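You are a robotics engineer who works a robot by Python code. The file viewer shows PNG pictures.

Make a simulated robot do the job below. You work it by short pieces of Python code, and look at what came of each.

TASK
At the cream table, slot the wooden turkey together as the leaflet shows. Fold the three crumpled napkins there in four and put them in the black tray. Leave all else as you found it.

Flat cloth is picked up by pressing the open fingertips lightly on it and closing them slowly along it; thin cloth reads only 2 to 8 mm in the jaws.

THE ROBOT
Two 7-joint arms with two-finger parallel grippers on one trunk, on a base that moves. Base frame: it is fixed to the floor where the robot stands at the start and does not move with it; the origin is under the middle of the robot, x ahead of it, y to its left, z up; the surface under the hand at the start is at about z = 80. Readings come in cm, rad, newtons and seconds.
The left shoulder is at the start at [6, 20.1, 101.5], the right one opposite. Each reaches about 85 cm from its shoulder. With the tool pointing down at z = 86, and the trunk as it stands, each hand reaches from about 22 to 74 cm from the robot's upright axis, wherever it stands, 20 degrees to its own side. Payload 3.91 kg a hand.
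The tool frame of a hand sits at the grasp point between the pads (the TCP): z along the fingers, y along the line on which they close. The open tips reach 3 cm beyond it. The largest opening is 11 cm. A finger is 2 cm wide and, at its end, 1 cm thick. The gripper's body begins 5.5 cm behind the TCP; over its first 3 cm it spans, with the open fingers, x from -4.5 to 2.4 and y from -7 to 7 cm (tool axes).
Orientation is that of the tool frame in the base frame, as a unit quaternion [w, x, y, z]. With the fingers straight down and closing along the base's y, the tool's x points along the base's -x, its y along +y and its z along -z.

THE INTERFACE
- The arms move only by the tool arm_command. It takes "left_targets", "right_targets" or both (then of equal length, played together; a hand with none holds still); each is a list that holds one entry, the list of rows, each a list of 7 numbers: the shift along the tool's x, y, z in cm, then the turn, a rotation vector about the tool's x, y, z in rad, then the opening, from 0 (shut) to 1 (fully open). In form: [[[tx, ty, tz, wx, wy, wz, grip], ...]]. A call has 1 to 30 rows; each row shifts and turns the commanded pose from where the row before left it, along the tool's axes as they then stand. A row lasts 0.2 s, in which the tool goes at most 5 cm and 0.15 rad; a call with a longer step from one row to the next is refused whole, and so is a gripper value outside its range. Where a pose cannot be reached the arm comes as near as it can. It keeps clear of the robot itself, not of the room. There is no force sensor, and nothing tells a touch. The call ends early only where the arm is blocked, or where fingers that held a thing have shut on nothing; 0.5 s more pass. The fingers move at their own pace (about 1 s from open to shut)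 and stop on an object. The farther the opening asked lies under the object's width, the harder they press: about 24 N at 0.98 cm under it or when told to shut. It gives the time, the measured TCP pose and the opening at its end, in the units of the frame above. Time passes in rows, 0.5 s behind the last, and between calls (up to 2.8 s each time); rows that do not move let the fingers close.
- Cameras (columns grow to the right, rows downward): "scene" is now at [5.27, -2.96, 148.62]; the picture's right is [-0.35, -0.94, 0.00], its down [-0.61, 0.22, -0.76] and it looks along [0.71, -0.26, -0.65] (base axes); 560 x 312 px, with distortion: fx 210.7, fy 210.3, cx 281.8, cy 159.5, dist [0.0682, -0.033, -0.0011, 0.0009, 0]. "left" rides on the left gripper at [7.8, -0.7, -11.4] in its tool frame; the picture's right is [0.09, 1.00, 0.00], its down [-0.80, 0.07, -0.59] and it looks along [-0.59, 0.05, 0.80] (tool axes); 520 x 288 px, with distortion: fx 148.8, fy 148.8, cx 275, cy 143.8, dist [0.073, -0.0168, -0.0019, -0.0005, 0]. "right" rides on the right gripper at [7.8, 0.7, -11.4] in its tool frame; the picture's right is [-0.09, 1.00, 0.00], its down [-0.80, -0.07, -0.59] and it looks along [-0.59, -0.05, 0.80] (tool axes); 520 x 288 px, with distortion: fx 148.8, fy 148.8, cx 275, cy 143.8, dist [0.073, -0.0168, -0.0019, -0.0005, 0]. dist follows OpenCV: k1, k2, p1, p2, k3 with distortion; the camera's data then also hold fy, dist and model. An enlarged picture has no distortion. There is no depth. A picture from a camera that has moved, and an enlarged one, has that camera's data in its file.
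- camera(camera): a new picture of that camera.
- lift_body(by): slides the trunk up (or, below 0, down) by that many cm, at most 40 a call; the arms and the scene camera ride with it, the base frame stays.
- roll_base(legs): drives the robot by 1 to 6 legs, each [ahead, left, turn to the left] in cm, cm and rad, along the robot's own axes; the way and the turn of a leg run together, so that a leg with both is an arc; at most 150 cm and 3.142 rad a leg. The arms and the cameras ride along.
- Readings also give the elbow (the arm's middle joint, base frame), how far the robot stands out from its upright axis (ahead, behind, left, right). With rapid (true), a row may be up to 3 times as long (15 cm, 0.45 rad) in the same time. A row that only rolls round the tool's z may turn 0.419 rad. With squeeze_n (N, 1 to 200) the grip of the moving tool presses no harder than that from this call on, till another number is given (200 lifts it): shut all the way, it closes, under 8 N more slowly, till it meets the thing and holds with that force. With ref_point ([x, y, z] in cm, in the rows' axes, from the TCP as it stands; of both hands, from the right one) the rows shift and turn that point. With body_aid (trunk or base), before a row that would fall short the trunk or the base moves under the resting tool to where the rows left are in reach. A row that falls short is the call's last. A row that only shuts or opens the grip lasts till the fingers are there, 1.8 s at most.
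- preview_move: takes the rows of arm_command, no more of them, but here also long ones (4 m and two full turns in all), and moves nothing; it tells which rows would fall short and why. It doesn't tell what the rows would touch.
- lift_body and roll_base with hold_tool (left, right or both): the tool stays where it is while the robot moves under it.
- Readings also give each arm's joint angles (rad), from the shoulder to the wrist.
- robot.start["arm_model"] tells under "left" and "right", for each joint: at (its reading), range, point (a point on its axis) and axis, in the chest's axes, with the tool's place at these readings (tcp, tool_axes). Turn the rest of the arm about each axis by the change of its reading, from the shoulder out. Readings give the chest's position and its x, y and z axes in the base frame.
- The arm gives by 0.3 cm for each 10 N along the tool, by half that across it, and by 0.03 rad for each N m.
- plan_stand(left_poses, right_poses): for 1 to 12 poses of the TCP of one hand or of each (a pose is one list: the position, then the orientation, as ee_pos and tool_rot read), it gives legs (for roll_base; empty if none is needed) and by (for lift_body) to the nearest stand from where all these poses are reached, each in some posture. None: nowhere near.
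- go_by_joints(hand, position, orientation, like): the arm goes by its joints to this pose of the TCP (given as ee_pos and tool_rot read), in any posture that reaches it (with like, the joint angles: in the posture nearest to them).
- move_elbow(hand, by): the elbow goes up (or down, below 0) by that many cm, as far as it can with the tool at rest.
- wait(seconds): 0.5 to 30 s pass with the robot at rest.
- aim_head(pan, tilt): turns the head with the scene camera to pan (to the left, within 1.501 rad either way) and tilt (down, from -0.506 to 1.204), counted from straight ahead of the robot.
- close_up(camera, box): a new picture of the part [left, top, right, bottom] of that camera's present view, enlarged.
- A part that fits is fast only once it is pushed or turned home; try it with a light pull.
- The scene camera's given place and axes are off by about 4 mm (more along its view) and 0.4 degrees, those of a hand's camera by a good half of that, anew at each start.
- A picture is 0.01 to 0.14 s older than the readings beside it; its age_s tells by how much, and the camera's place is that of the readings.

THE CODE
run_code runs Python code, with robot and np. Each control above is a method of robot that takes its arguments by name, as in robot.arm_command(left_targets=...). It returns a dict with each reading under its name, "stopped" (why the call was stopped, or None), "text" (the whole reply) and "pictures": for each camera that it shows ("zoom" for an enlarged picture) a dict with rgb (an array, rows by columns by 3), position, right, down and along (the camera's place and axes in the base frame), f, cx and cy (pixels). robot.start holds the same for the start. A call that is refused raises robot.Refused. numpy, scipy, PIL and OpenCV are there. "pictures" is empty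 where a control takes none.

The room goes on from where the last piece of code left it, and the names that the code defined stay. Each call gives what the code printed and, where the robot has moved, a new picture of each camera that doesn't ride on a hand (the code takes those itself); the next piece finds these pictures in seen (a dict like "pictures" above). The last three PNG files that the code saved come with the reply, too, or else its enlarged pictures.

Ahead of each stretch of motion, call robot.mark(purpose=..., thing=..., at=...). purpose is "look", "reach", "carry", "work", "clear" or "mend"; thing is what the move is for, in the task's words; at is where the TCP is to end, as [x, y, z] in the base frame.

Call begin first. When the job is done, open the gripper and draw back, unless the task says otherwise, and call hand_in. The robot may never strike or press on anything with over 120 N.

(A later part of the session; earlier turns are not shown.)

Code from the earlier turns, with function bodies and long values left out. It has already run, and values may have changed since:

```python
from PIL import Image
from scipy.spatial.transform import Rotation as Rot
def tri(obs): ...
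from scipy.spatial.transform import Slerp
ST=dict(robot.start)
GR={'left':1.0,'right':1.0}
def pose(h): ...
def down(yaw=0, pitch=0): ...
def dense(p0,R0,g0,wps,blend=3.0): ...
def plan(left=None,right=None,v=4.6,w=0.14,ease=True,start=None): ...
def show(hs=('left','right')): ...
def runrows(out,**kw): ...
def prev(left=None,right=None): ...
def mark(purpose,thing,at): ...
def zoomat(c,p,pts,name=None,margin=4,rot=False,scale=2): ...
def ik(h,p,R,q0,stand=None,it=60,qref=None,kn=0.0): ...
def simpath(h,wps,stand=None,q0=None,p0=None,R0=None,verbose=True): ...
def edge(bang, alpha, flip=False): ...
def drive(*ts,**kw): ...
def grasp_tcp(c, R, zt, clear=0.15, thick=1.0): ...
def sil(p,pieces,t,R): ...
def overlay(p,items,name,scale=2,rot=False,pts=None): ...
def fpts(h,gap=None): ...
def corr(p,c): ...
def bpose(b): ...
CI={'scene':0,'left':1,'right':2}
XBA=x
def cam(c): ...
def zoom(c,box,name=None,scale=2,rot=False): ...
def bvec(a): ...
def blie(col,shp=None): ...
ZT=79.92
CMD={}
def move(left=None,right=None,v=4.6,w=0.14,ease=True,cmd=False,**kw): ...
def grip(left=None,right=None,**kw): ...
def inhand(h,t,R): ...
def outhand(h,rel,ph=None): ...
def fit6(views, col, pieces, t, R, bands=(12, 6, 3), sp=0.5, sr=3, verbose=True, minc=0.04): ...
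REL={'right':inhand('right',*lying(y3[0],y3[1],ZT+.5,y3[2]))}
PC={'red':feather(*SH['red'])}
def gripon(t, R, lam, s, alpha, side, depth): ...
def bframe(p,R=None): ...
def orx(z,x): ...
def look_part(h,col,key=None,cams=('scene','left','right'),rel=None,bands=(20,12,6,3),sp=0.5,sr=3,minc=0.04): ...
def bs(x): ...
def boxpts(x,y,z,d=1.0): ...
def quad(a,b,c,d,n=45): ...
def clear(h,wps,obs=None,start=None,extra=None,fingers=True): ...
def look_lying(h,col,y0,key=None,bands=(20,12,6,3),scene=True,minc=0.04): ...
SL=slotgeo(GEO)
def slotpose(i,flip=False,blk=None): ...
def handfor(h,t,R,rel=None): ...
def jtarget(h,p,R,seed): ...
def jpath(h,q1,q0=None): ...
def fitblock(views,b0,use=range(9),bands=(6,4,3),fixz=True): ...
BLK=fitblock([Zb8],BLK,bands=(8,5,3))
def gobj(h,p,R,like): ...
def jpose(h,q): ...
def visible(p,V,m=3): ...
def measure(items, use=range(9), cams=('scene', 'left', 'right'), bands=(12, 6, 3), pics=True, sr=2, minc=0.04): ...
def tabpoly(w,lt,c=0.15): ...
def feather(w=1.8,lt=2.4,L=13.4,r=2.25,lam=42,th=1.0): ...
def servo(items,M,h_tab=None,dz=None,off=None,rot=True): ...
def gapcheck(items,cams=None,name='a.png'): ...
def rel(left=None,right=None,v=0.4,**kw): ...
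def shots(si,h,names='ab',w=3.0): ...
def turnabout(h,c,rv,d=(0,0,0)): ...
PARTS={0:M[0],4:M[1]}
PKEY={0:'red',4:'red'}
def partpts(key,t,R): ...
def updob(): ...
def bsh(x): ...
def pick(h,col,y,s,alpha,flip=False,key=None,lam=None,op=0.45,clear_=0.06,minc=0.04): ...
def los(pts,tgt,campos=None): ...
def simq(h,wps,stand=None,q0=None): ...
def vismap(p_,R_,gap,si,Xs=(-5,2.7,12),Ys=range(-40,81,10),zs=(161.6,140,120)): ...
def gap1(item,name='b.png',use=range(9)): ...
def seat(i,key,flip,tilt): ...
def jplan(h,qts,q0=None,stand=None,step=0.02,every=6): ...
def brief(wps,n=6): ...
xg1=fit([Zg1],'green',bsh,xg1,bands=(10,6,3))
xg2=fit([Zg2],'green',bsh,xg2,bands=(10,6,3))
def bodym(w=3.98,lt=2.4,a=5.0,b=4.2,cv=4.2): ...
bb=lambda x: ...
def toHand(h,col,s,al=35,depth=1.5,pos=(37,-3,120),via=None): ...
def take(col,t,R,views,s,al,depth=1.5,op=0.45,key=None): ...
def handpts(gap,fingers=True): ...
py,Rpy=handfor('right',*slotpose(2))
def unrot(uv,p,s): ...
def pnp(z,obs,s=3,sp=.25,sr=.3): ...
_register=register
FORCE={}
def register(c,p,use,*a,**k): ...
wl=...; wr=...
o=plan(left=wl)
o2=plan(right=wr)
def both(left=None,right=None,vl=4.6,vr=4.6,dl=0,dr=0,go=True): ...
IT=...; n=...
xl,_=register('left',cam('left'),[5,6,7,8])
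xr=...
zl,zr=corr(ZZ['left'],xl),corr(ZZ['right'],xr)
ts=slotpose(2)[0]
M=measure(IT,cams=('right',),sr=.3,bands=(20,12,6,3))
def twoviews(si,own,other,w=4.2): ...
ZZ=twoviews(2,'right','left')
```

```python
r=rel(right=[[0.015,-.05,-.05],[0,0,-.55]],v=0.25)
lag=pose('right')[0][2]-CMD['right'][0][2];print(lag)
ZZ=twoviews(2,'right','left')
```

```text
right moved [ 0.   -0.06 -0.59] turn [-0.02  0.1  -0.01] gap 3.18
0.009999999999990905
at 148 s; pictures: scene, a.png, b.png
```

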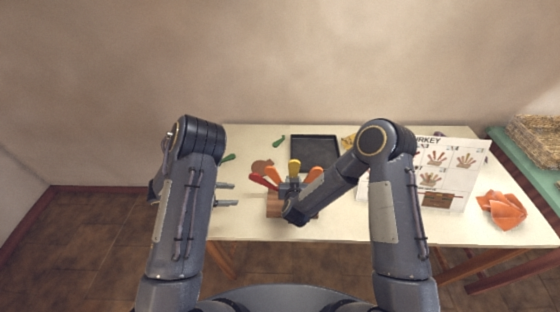

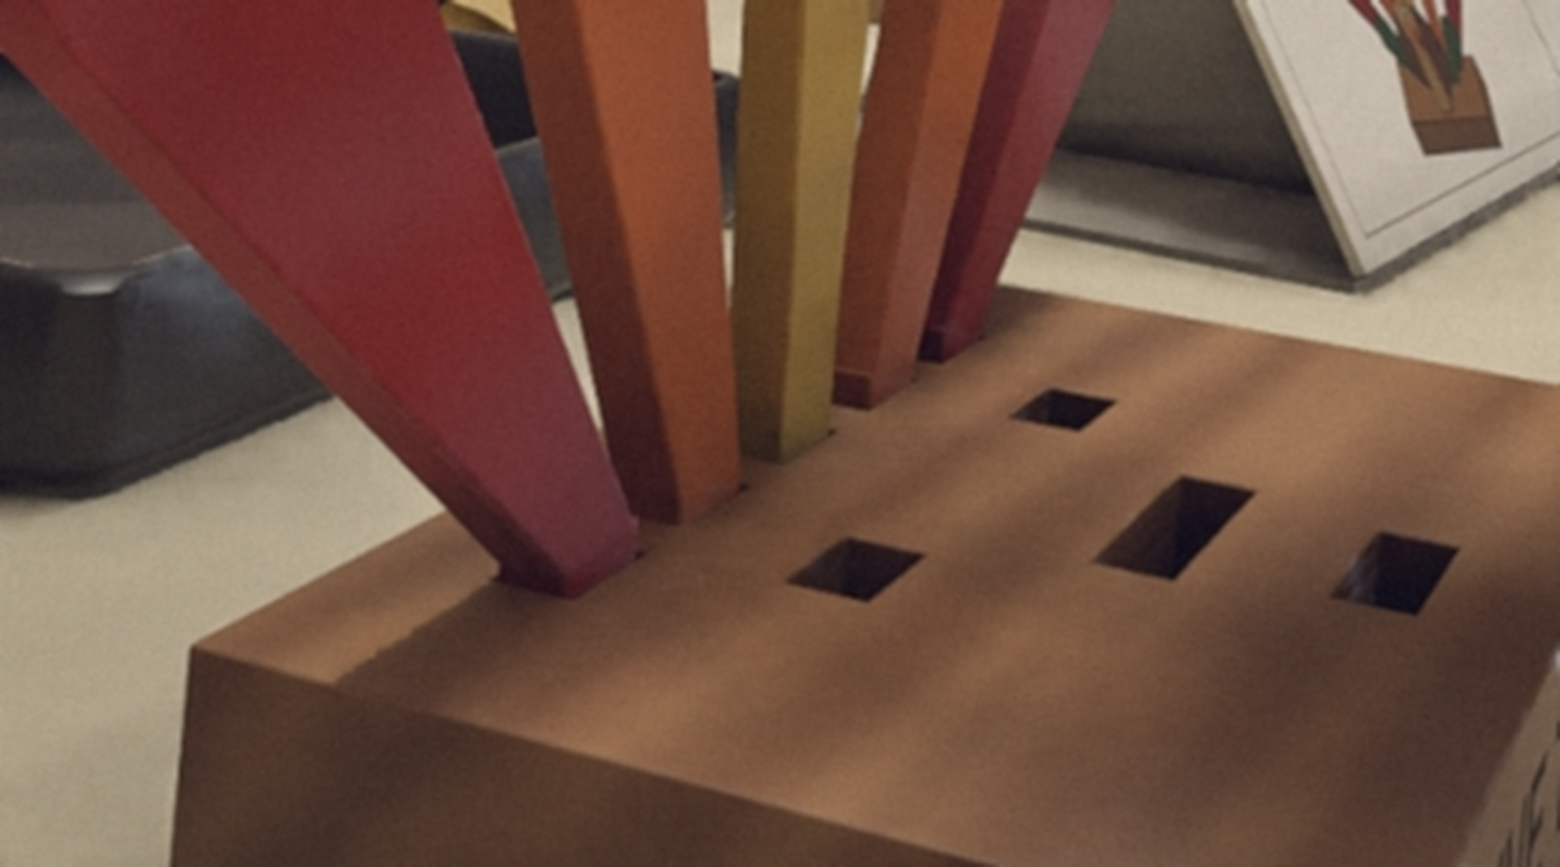

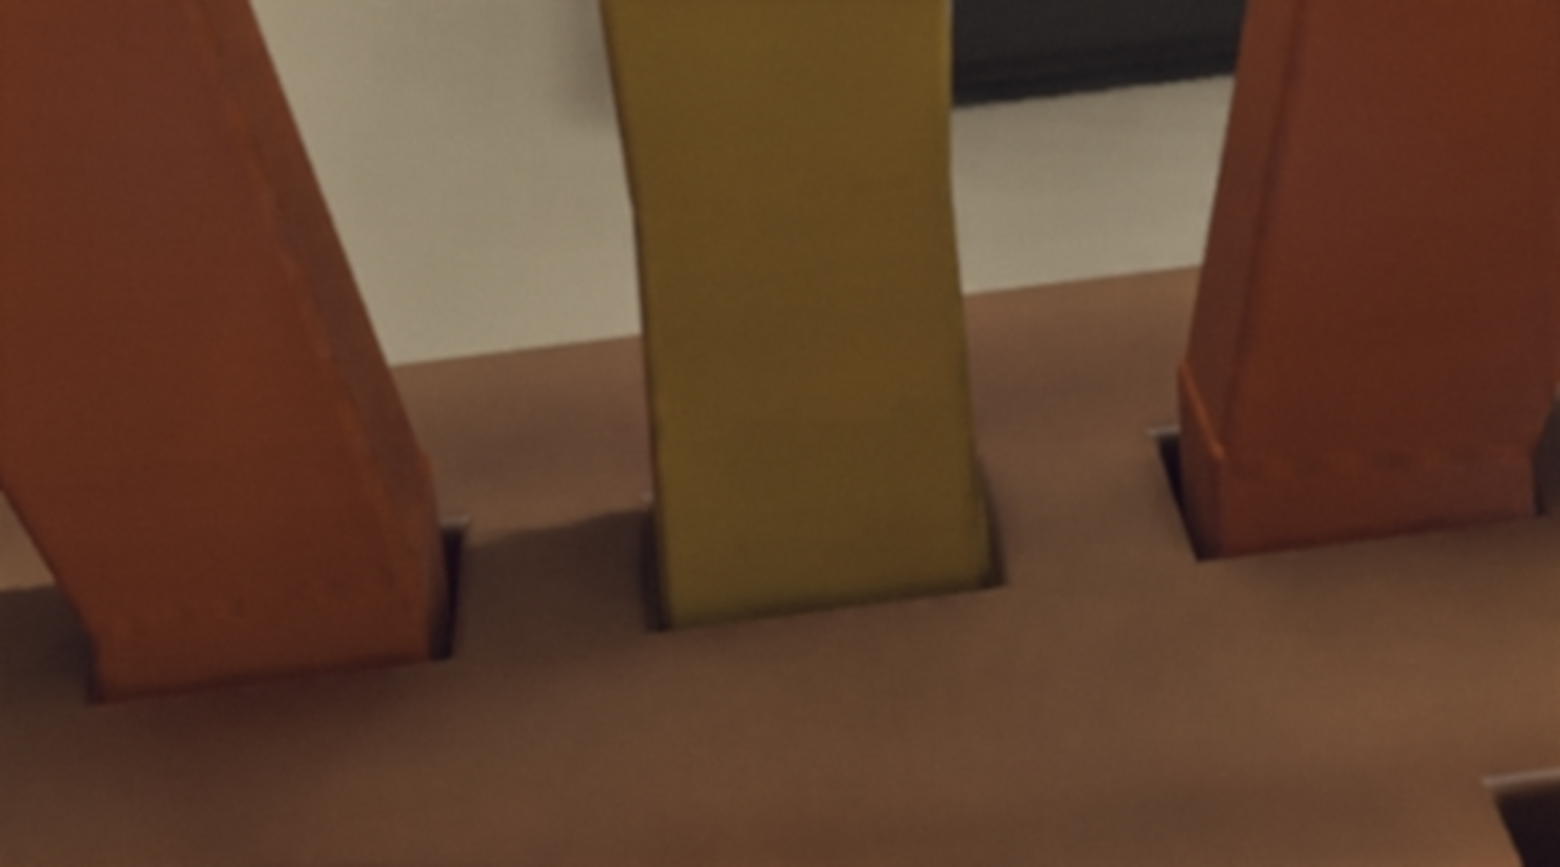

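```python
p0=pose('right')[0];rel(right=[0,0,-1.9],v=0.4);print('seat lag',pose('right')[0][2]-CMD['right'][0][2])
seat(2,'yellow',False,0)
p,R=pose('right');t,Rp=outhand('right',REL['right']);print(t-slotpose(2)[0])
top=83.25+15.8+2.21
mark('work','yellow feather',p+[0.3,0,10.3])
grip(right=0.5)
# pads: lower edge of the finger crosses the feather's mid plane at zc
zax,xax=R.apply([0,0,1]),R.apply([1,0,0])
def lowedge(p): q=p+xax;return q[2]+zax[2]*(BLK[0]-q[0])/zax[0]
pt=p+[0.7,0,0];pt[2]+=(83.25+15.8+1.3)-lowedge(pt);print(p,pt)
clear('right',[(p+[0,0,3],R,.52),(pt,R,.52)],obs={'t':np.vstack([partpts(PKEY[i],*PARTS[i]) for i in(0,1,3,4)])})
move(right=[(p+[0,0,3],R,.53),(pt,R,.53)],v=2.5)
grip(right=0.33)
Lq=cam('left');Zq0=zoomat('left',Lq,[[55,20,83],[55,20,103],[48,20,103]],'a.png',rot=True)
Zq1=zoomat('left',Lq,[slotpose(2)[0]],'b.png',rot=True)
zoomat('scene',cam('scene'),[[55,20,101]],'c.png');
```

```text
right moved [ 0.01  0.02 -1.73] turn [-0.05 -0.27 -0.06] gap 3.22
seat lag 0.1700000000000017
[ 0.23 -0.32  0.37]
gaps 6.12 5.49
[52.4  19.41 92.22] [ 53.1   19.41 102.46]
{'t': (np.float64(0.6), array([52.4, 19.4, 92.9]), array([ 1. , -3.8,  3. ]))}
gaps 6.12 3.99
at 154 s; pictures: scene, a.png, b.png, c.png
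```

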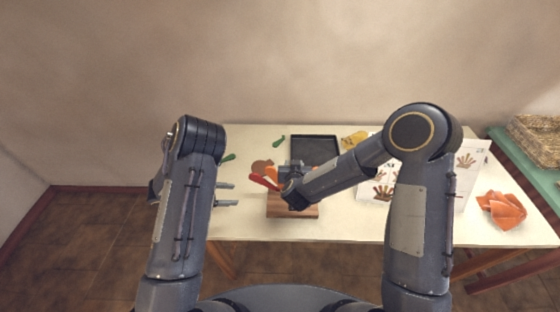

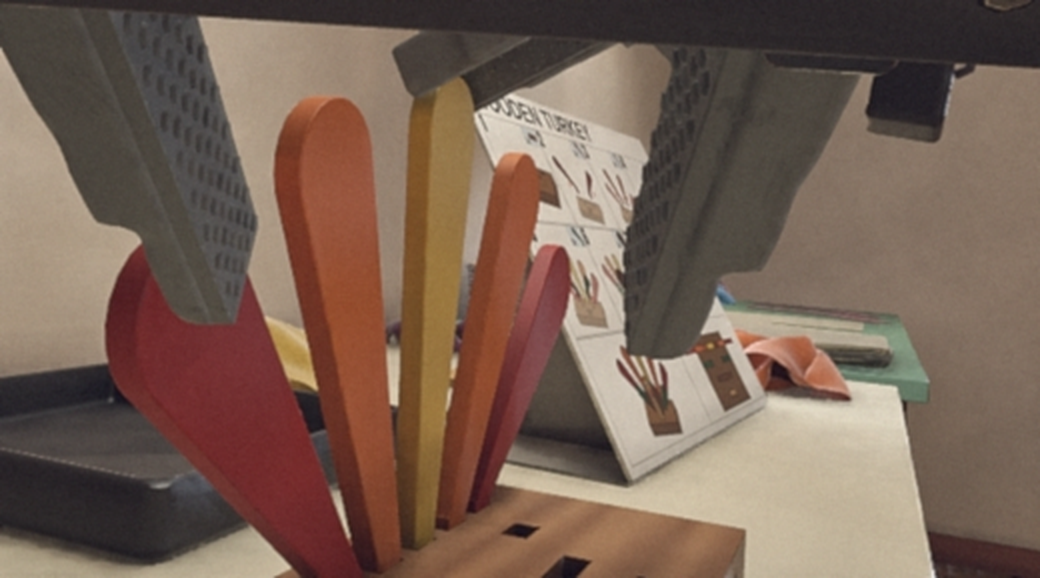

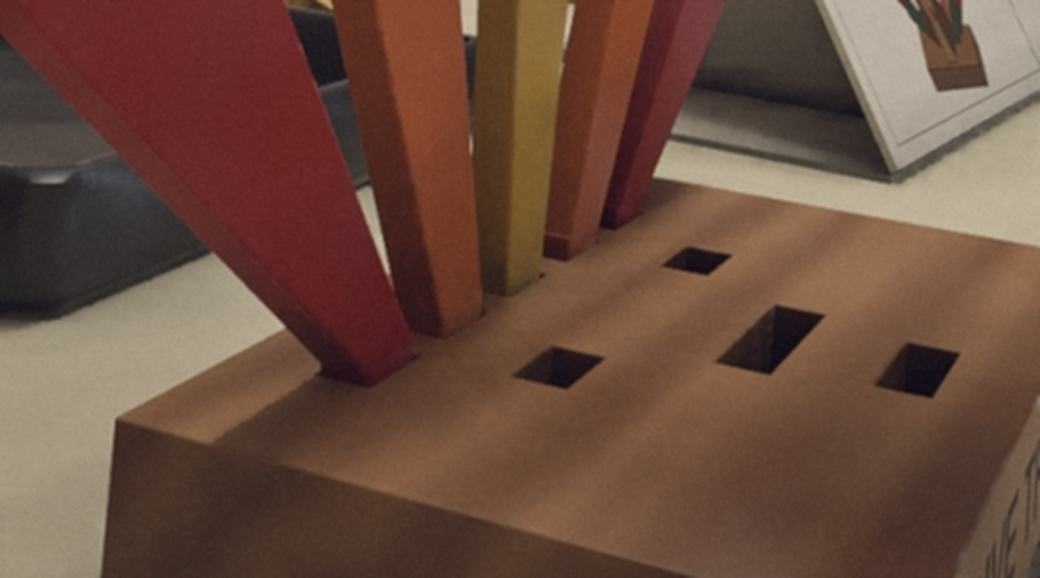

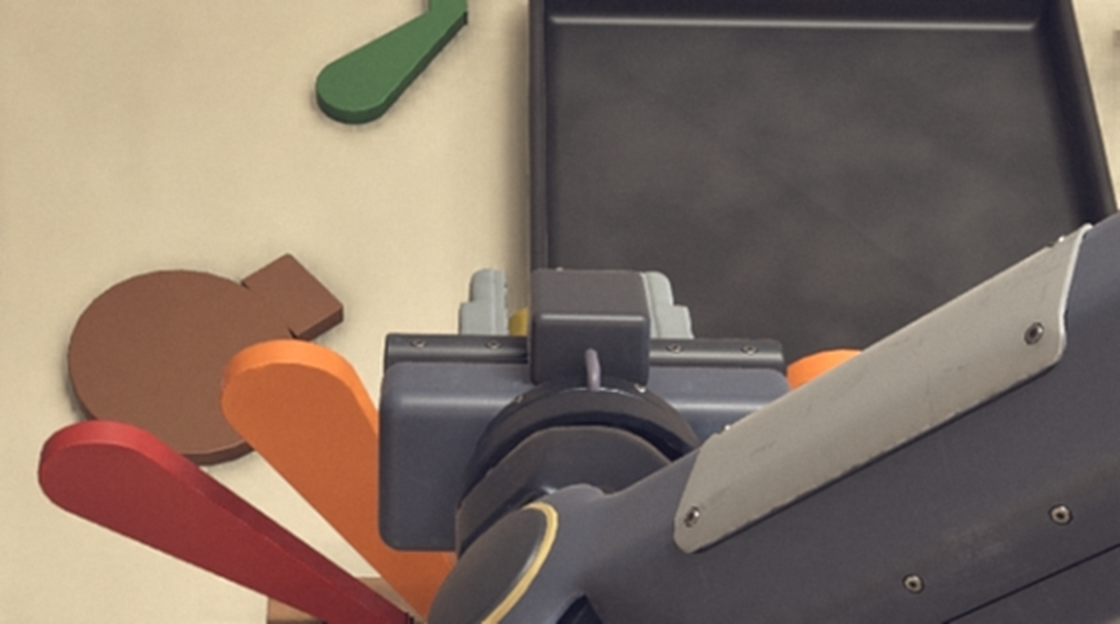

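```python
cam('right');Zy0=zoom('right',[190,0,360,170])
grip(right=0.0);pz=pose('right')[0]
rel(right=[0,0,-0.95],v=0.25)
Lq=cam('left');Zq2=zoomat('left',Lq,[slotpose(2)[0]]);Zq3=zoomat('left',Lq,[[55,20,83],[55,20,103],[48,20,103]])
Image.fromarray(np.hstack([Zq0['rgb'][::-1,::-1][:,120:300],Zq3['rgb'][::-1,::-1][:,120:300]])).resize((1080,867)).save('a.png')
Image.fromarray(np.hstack([Zq1['rgb'][::-1,::-1][:,160:340],Zq2['rgb'][::-1,::-1][:,160:340]])).resize((1080,867)).save('b.png')
```

```text
gaps 6.12 2.34
STOPPED stopped in row 1 (right hand): the held thing left the tool; the commanded pose is now the measured one
right off by [0.16 0.14 1.22]
right moved [0.16 0.14 0.27] turn [-0.35 -1.01  0.21] gap 0.0
at 156 s; pictures: scene, a.png, b.png
```

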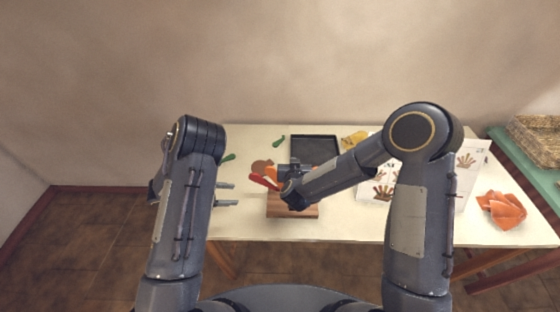

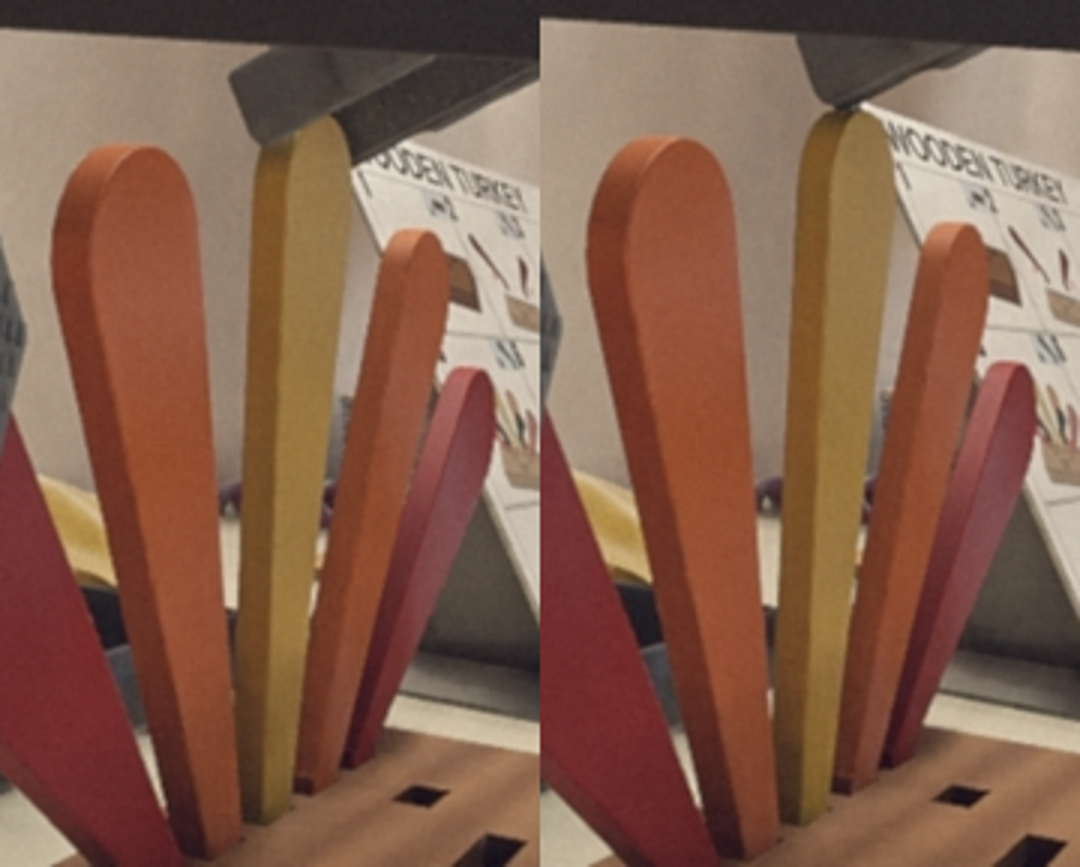

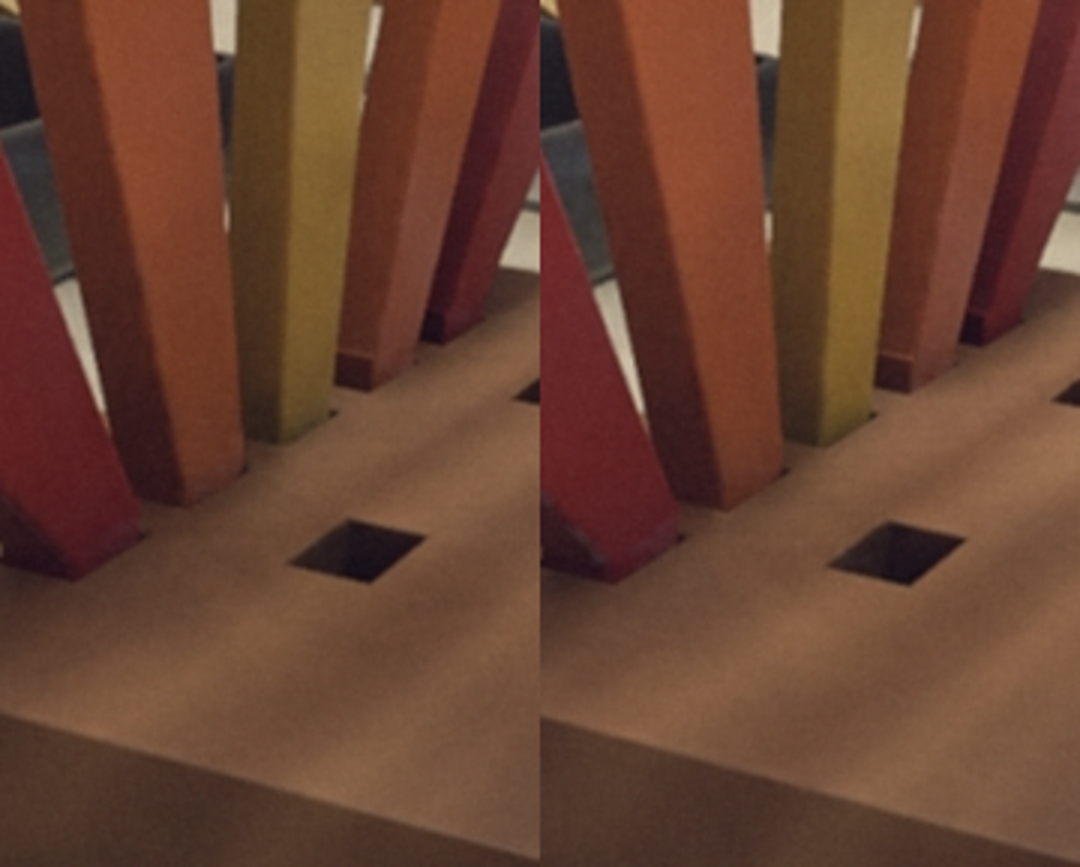

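```python
print('ride-up when shut',pz-pt,'now',pose('right')[0]-pt)
p,R=pose('right');R=CMD['right'][1]
mark('work','yellow feather',pt-[.5,0,3.6])
move(right=[(p+[0,0,.4],R,0.25),(p+[0,0,.4],R,0.55)],v=.15,ease=False);grip(right=0.53)
move(right=[(pt-[.5,0,3.8],R,0.53)],v=2);grip(right=0)
Lq=cam('left');Za0=zoomat('left',Lq,[[55,20,83],[55,20,103],[48,20,103]])
rel(right=[0,0,0.5],v=0.25)
Lq=cam('left');Za1=zoomat('left',Lq,[[55,20,83],[55,20,103],[48,20,103]])
Image.fromarray(np.hstack([Za0['rgb'][::-1,::-1][:,120:380],Za1['rgb'][::-1,::-1][:,120:380]])).resize((1560,867)).save('a.png')
```

```text
ride-up when shut [0.07 0.07 0.81] now [0.23 0.21 1.08]
gaps 6.12 5.77
gaps 6.12 4.38
right moved [-0.01  0.01  0.46] turn [-0.2   0.22  0.03] gap 4.38
at 162 s; pictures: scene, a.png
```

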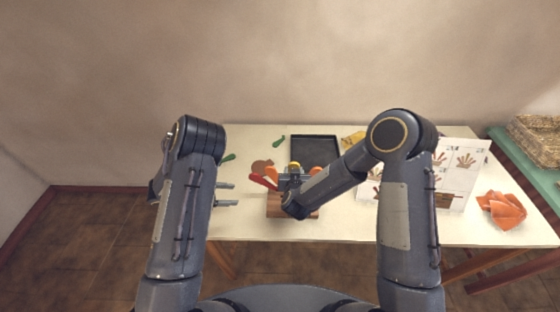

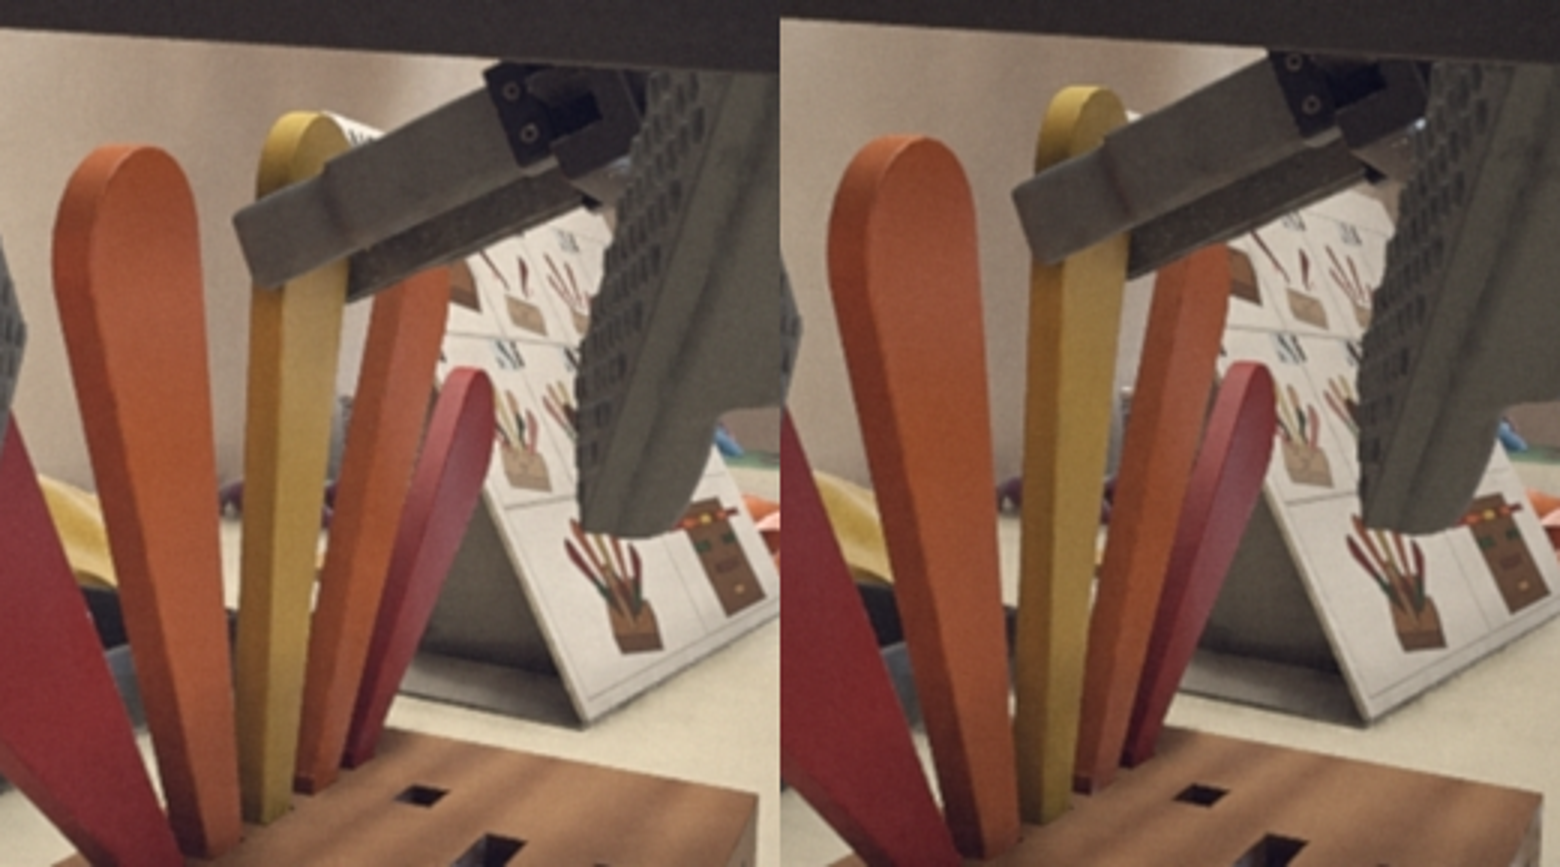

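```python
rel(right=[0,0,-0.65],v=0.3)
p,R=pose('right');z=R.apply([0,0,1]);mark('clear','yellow feather',p-6*z)
grip(right=0.52)
yg1=xg1[:3].copy();yg2=xg2[:3].copy()
st=(18,27,28,114.5)
q0=simpath('right',[(p-5*z,R)])
for al,fl in((-30,True),(20,False)):
    Rg=edge(yg1[2]-45,al,fl);g=grasp_tcp(yg1[:2]+1.6*bvec(yg1[2]-45),Rg,ZT)
    for s7 in(-1.5,1.5):
        q,e,er,pts=ik('right',g,Rg,[0,1.2,0,1,0,.6,s7],st,it=80,qref=[0,1.2,0,1,0,.6,s7],kn=.05);print(al,q,round(e,2),round(er,2))
Rg=edge(yg2[2]-45,28);g=grasp_tcp(yg2[:2]+5.6*bvec(yg2[2]-45),Rg,ZT)
for s7 in(-2,2):
    q,e,er,pts=ik('right',g,Rg,[0,1.2,0,1,0,.6,s7],st,it=80,qref=[0,1.2,0,1,0,.6,s7],kn=.05);print('g2',q,round(e,2),round(er,2))
```

```text
right moved [-0.    0.01 -0.46] turn [ 0.05 -0.25  0.  ] gap 4.38
gaps 6.12 5.71
right [ 48.1  19.4 100.9] err 0.00 q [-0.25  0.95  0.32  2.19  0.69 -1.28 -0.61] elb [ 32.   2. 136.] wr [ 30.  19. 110.] leaf 36.1 margin 0.47
-30 [-0.5   1.73 -0.43  0.48 -0.37  1.33 -1.06] 0.0 0.0
-30 [-0.64  2.03 -2.01  0.51  1.29  1.48  2.97] 1.74 1.89
20 [-0.27  1.45 -0.44  0.87  0.55  0.96  1.3 ] 0.0 0.0
20 [-0.08  1.41  0.01  0.87 -0.01  0.91  1.54] 0.0 0.0
g2 [-0.28  1.34 -0.73  1.28 -0.23  0.49 -1.66] 0.0 0.0
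g2 [-0.5   1.97 -1.73  1.28  1.47  0.95  2.97] 0.02 0.75
at 164 s; pictures: scene
```

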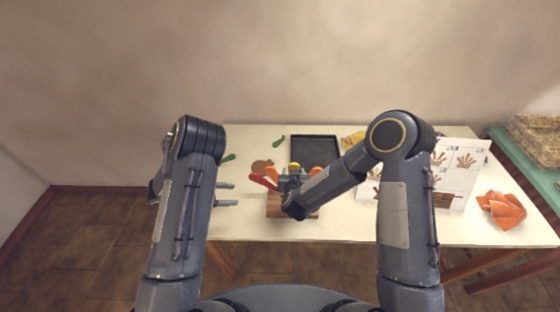

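```python
Rg=edge(yg1[2]-45,20);g=grasp_tcp(yg1[:2]+1.8*bvec(yg1[2]-45),Rg,ZT)
q_a=np.array([0.0,0.25,0.2,2.2,0.4,0.0,-0.1]);q_b=np.array([-0.1,0.5,0,1.5,0.1,1.3,1.3])
wj,q=jplan('right',[q_a,q_b],q0=q0);brief(wj);print(q)
wr=[(p-5*z,R,0.5)]+wj
ph=bframe([37,14,122],down(-90,58));pl_,Rl_=pose('left')
wl=[(pl_+[-2,0,10],None),(ph[0],ph[1],0.5)]
print(simpath('right',wr,verbose=False));simpath('left',wl);clear('right',wr[1:],start=wr[0][:2]);clear('left',wl)
both(wl,wr,go=False)
```

```text
[ 49.  19. 102.] [ 0.9  0.  -0.5] [-0.5  0.1 -0.9]
   [ 50.  17. 107.] [ 0.8  0.3 -0.5] [-0.6  0.3 -0.7]
   [ 47.  14. 111.] [ 0.6  0.4 -0.6] [-0.8  0.4 -0.5]
   [ 47.  15. 113.] [ 0.5  0.6 -0.7] [-0.9  0.5 -0.2]
   [ 47.  17. 114.] [ 0.2  0.7 -0.7] [-0.8  0.5  0.2]
   [ 47.  14. 114.] [-0.   0.6 -0.8] [-0.6  0.6  0.5]
   [ 46.  10. 113.] [-0.2  0.4 -0.9] [-0.3  0.8  0.5]
[-0.35  0.54 -0.37  1.51  0.29  1.33  1.14]
[-0.37  0.55 -0.4   1.51  0.3   1.34  1.13]
left [ 43.  43. 106.] err 0.00 q [-0.47  0.89 -1.3   1.97 -1.69 -1.65  0.5 ] elb [ 29.  39. 139.] wr [ 37.  59. 117.] leaf 58.5 margin 0.36
left [ 36.2  36.6 122. ] err 0.00 q [-1.08  0.6  -1.67  1.91 -2.05 -1.82  0.81] elb [ 14.  36. 147.] wr [ 36.  54. 133.] leaf 58.3 margin 0.19
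{'leaflet': (np.float64(25.2), array([ 46.1,   9.9, 112.7]), array([-4.7,  1.8, -7.5])), 'turkey': (np.float64(2.7), array([ 49.5,  18.9, 103. ]), array([-0.5, -2.9,  3. ])), 'block': (np.float64(15.9), array([ 48.5,  19.3, 101.4]), array([ 1. , -3.9,  3. ])), 'tray': (np.float64(23.5), array([ 49.2,  19.1, 102.4]), array([ 1. , -3.9,  3. ])), 'wall': (np.float64(49.7), array([ 46.1,   9.9, 112.7]), array([ -4.,   4., -22.]))}
{'leaflet': (np.float64(50.1), array([44.8, 43. , 96.9]), array([-1., -4.,  3.])), 'turkey': (np.float64(7.0), array([44.8, 43. , 96.9]), array([-1.,  4.,  3.])), 'block': (np.float64(15.0), array([44.8, 43. , 96.9]), array([ 1., -4.,  3.])), 'tray': (np.float64(31.6), array([44.8, 43. , 96.9]), array([-1.,  4.,  3.])), 'wall': (np.float64(55.6), array([44.8, 43. , 96.9]), array([-1.,  4.,  3.]))}
20 every row is in reach
at 166 s; pictures: scene
```

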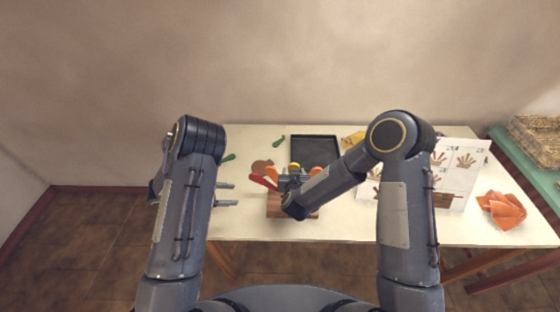

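```python
mark('reach','green feather',g)
both(wl,wr);drive(st[:3])
wr=[(g+[-3,-3,18],Slerp([0,1],Rot.concatenate([pose('right')[1],Rg]))(.8)),(g+[0,0,7],Rg,0.45)]
simpath('right',wr+[(g,Rg)]);clear('right',wr+[(g,Rg)]);r=prev(right=wr+[(g,Rg)])
if 'every row' in r['text']:
    move(right=wr);y=look_lying('right','green',yg1)
```

```text
20 every row is in reach
base [18.26 26.85] 27.8 None
right [ 71.6  49.9 101.2] err 0.00 q [-0.35  0.99 -0.33  1.17  0.34  1.1   1.39] elb [ 55.  27. 135.] wr [ 76.  44. 120.] leaf 47.4 margin 0.76
right [74.6 52.9 90.2] err 0.00 q [-0.27  1.28 -0.32  0.95  0.37  1.01  1.41] elb [ 58.  31. 127.] wr [ 79.  47. 109.] leaf 47.2 margin 0.78
right [74.6 52.9 83.2] err 0.00 q [-0.22  1.43 -0.3   0.87  0.38  0.93  1.37] elb [ 60.  32. 122.] wr [ 79.  47. 102.] leaf 45.6 margin 0.63
{'leaflet': (np.float64(41.9), array([ 65.8,  37.9, 112. ]), array([-2.4, -5.8, -8.5])), 'turkey': (np.float64(14.0), array([ 66.2,  38.6, 111.4]), array([-1. , -3.8,  3. ])), 'block': (np.float64(22.3), array([74.6, 52.9, 83.2]), array([-2.4, -5.8, -5.5])), 'tray': (np.float64(26.5), array([74.6, 52.9, 83.2]), array([ -4.,  -4., -12.])), 'wall': (np.float64(20.8), array([74.6, 52.9, 90. ]), array([ -4.,   4., -22.]))}
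8 rows: every row is in reach
fit [72.94 55.34 -9.61] [(172, 0.33)]
at 175 s; pictures: scene, a.png, b.png
```

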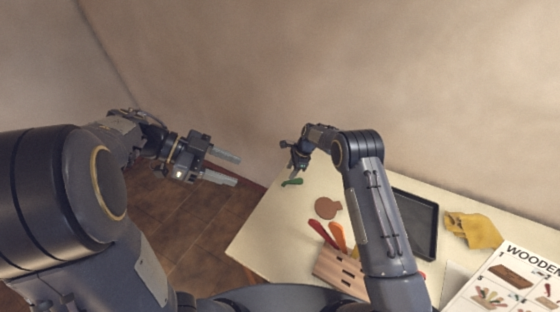

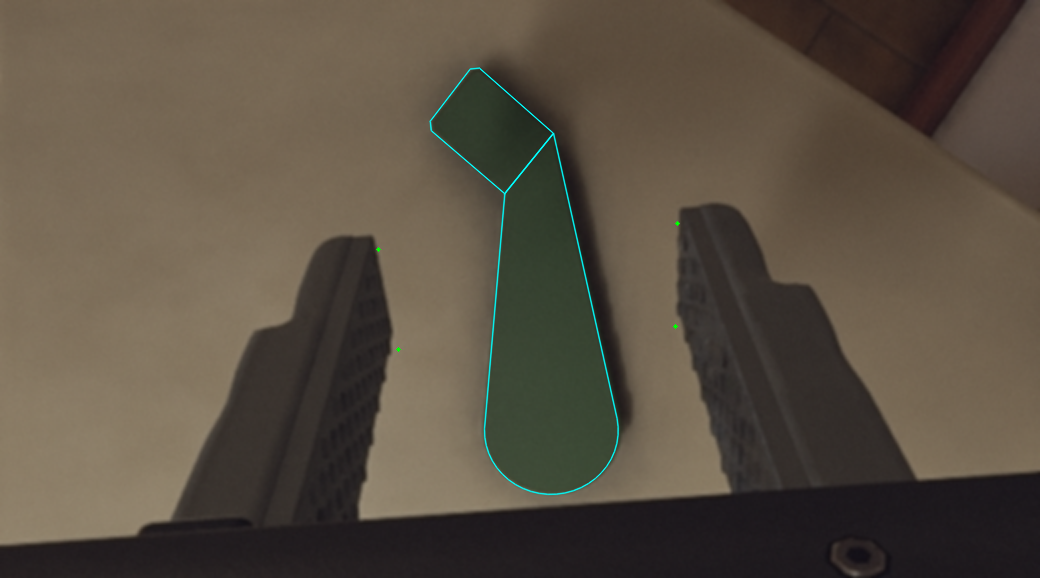

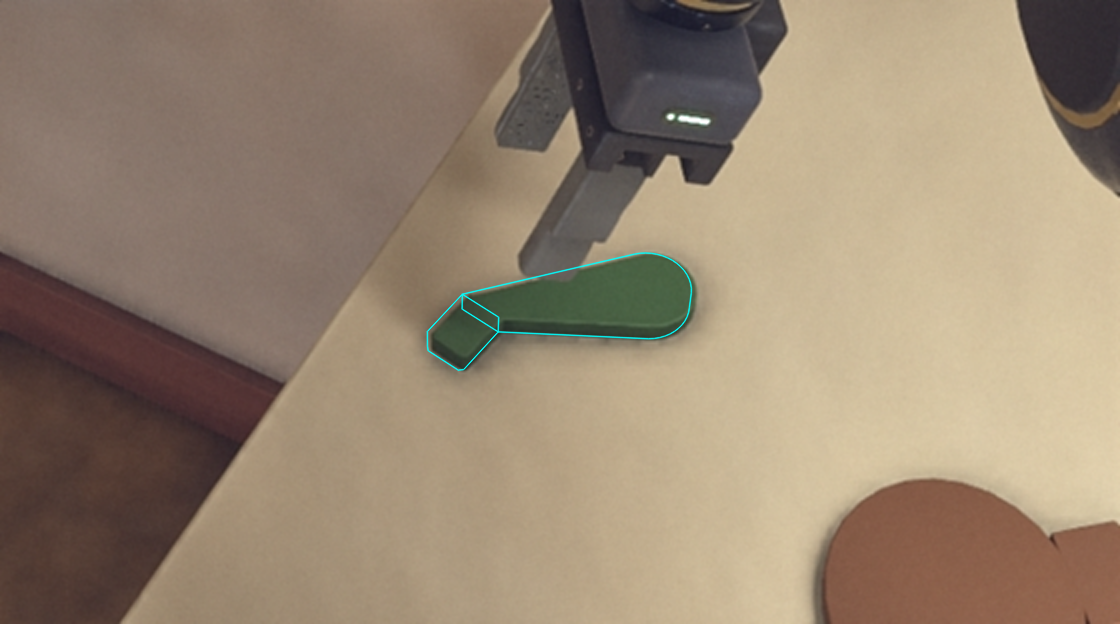

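```python
y1,g,Rg=pick('right','green',y,1.9,20,op=0.40)
if 1.2<ST['right_finger_gap']<3:
    pA,RA=bframe([38,-3,119],down(90,70));tP,RP=outhand('right',REL['right'],(pA,RA));pB,RB=gripon(tP,RP,45,6.0,32,-1,1.0)
    p,R=pose('right');print(pB,RB.as_matrix())
    # turn the short way round, keeping the wrist roll in range
    for mid in(down(30,20),down(-150,-20)):
        wr=[(p+[0,0,6],R),(p+[-8,-6,24],mid),(pA,RA)];simpath('right',wr)
    zB=RB.apply([0,0,1]);wl=[(pB-8*zB,RB,0.5)];simpath('left',wl+[(pB,RB)])
```

```text
fit [ 72.97  55.34 -10.13] [(135, 0.29)]
right p [74.57 53.08 83.17] z [-0.2   0.28 -0.94] y [ 0.82  0.58 -0.  ] gap 4.38 q [-0.216, 1.421, -0.293, 0.881, 0.368, 0.929, 1.375] elb [ 59.55  31.62 121.8 ]
gaps 5.53 2.06
fit [72.94 55.22 -9.64] [(116, 0.31)]
[ 51.25  45.9  123.32] [[-0.25  0.88  0.4 ]
 [ 0.47  0.47 -0.75]
 [-0.85 -0.   -0.53]]
right [74.6 53.  89.2] err 0.00 q [-0.26  1.31 -0.31  0.93  0.36  1.    1.41] elb [ 59.  31. 126.] wr [ 79.  47. 108.] leaf 46.2 margin 0.70
right [ 66.6  47.  107.2] err 0.00 q [-0.71  0.68 -0.38  1.68 -0.33  0.66  0.58] elb [ 45.  23. 144.] wr [ 61.  44. 126.] leaf 48.0 margin 0.81
right [ 53.3  41.9 119. ] err 0.00 q [ 0.95  0.67  1.34  2.05  0.31  0.68 -1.54] elb [ 56.  -5. 134.] wr [ 62.  25. 126.] leaf 31.5 margin 0.56
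right [74.6 53.  89.2] err 0.00 q [-0.26  1.31 -0.31  0.93  0.36  1.    1.41] elb [ 59.  31. 126.] wr [ 79.  47. 108.] leaf 46.2 margin 0.70
right [ 66.6  47.  107.2] err 0.02 q [-1.15  0.98 -1.13  1.68  0.65  0.74  2.97] elb [ 35.  33. 141.] wr [ 61.  44. 126.] leaf 47.9 margin 0.03
right [ 53.3  41.9 119. ] err 9.28 q [-1.11  0.95 -1.57  2.05  1.58  1.97  2.97] elb [ 36.  32. 142.] wr [ 62.  25. 126.] leaf 41.0 margin 0.03
left [ 48.1  51.9 127.6] err 0.00 q [-1.32  0.51 -1.65  1.81 -2.03 -1.69  1.12] elb [ 20.  45. 148.] wr [ 40.  67. 138.] leaf 68.9 margin 0.32
left [ 51.3  45.9 123.3] err 0.00 q [-1.34  0.62 -1.52  1.92 -1.87 -1.55  1.08] elb [ 22.  42. 147.] wr [ 43.  61. 134.] leaf 61.2 margin 0.39
at 178 s; pictures: scene, a.png
```

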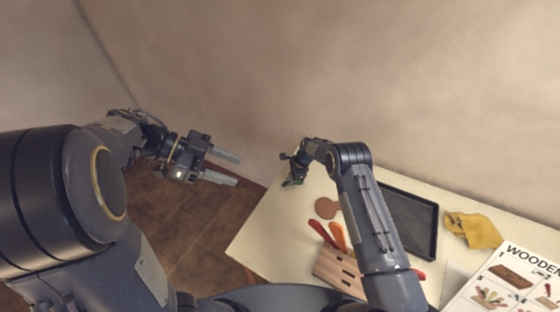

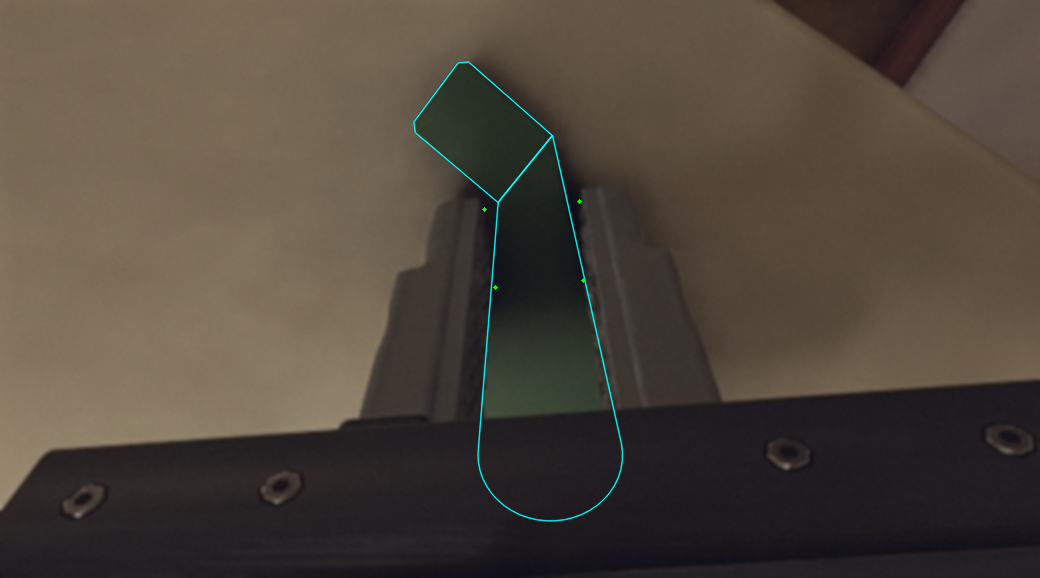

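```python
wr=[(p+[0,0,6],R),(p+[-6,-8,24],down(30,20)),(pA,RA)]
mark('carry','green feather',pA)
if both(wl,wr):
    show();t,R,views=look_part('right','green')
```

```text
27 every row is in reach
left p [ 48.1   51.94 127.51] z [ 0.4  -0.75 -0.53] y [ 0.88  0.47 -0.  ] gap 5.53 q [-1.342, 0.499, -1.662, 1.819, -2.035, -1.681, 1.129] elb [ 19.66  45.28 147.9 ]
right p [ 53.27  41.8  118.96] z [-0.44  0.83 -0.34] y [-0.88 -0.47  0.  ] gap 2.06 q [0.934, 0.606, 1.286, 2.053, 0.417, 0.71, -1.641] elb [ 54.28  -3.96 135.4 ]
fit [-0.13 -0.   -0.02 -2.67 -2.12 -2.59] [(102, 0.42), (72, 0.75), (113, 0.95)]
at 184 s; pictures: scene, a.png, b.png, c.png
```

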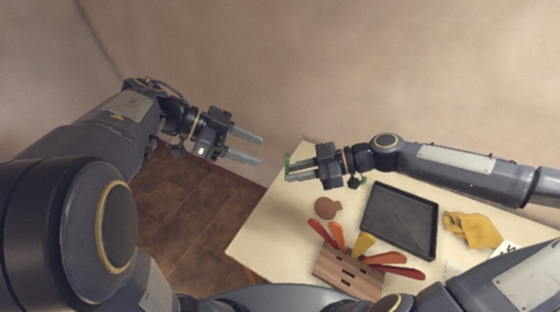

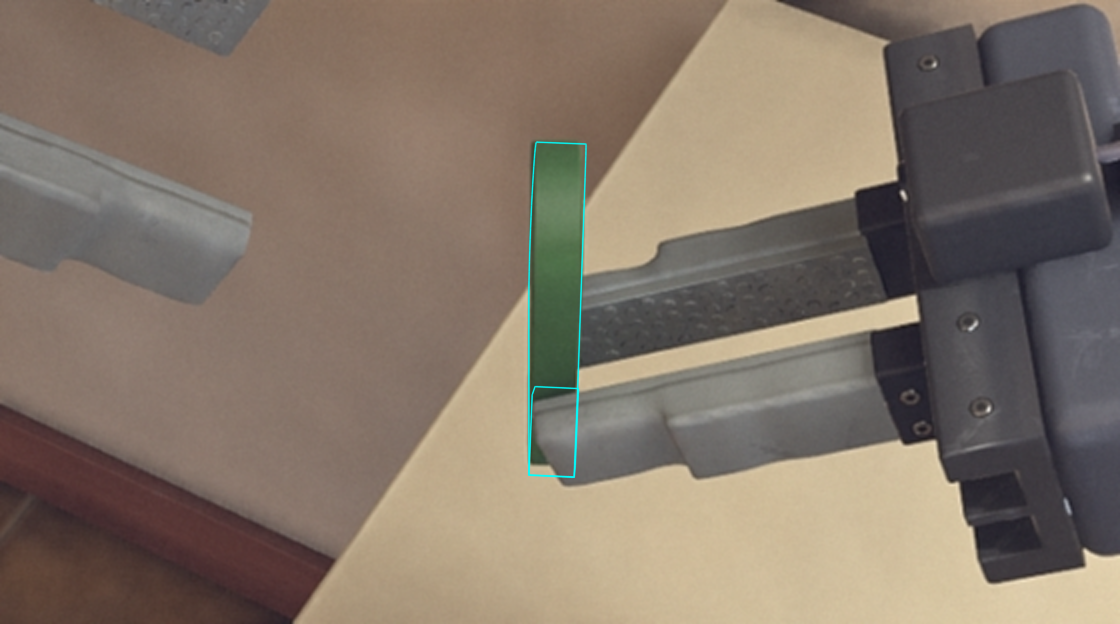

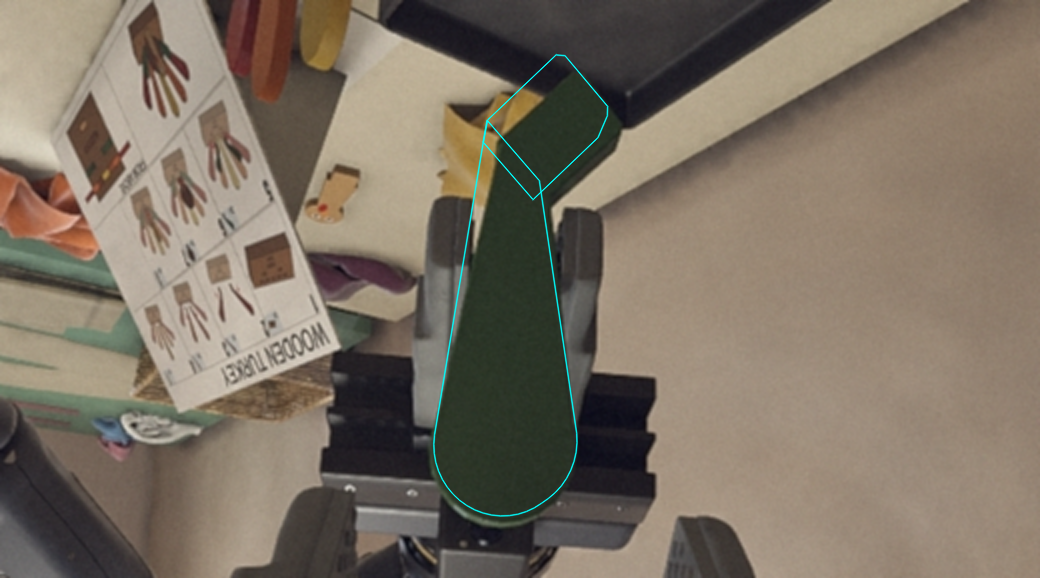

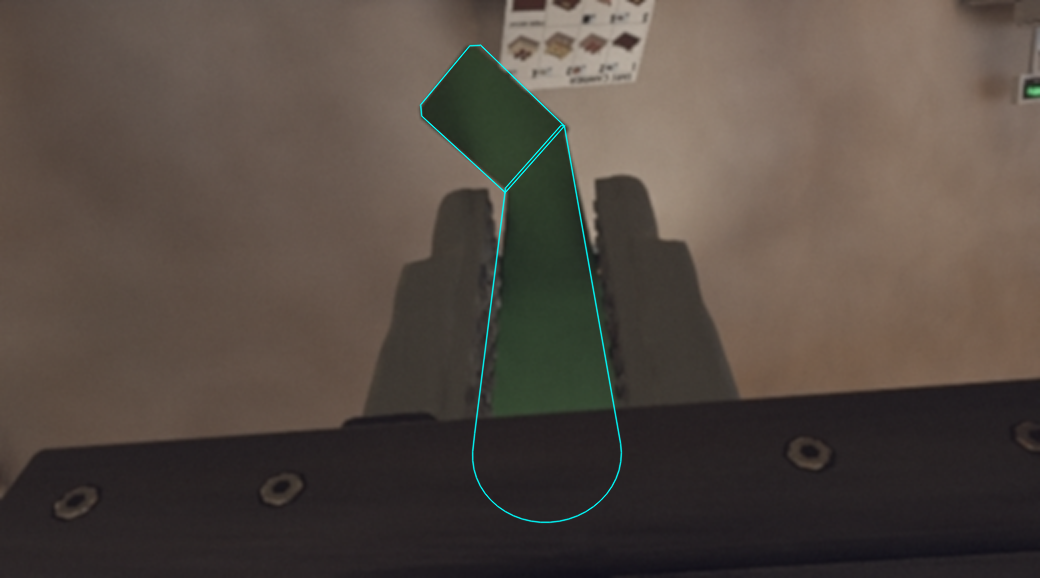

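```python
CAL={c:XBA[:18].reshape(3,6)[i].copy() for c,i in CI.items()}
t,R=outhand('right',REL['right']);V=R.apply(np.vstack(PC['green']))+t
vl=zoomat('left',cam('left'),V,margin=10);vs=zoomat('scene',cam('scene'),V,margin=10)
tl,Rl=fit6([vl],'green',PC['green'],t,R,bands=(20,12,6,3),sp=.3,sr=.3,minc=0.03)
overlay(vl,[sil(vl,PC['green'],tl,Rl)],'a.png',pts=fpts('left'));overlay(vs,[sil(vs,PC['green'],tl,Rl)],'b.png',pts=np.vstack([fpts('left'),fpts('right')]));
print(R.inv().apply(tl-t))
```

```text
fit [ 0.05 -0.02  0.36 -3.72 -0.1   0.24] [(176, 0.3)]
[0.28 0.23 0.04]
at 184 s; pictures: a.png, b.png
```

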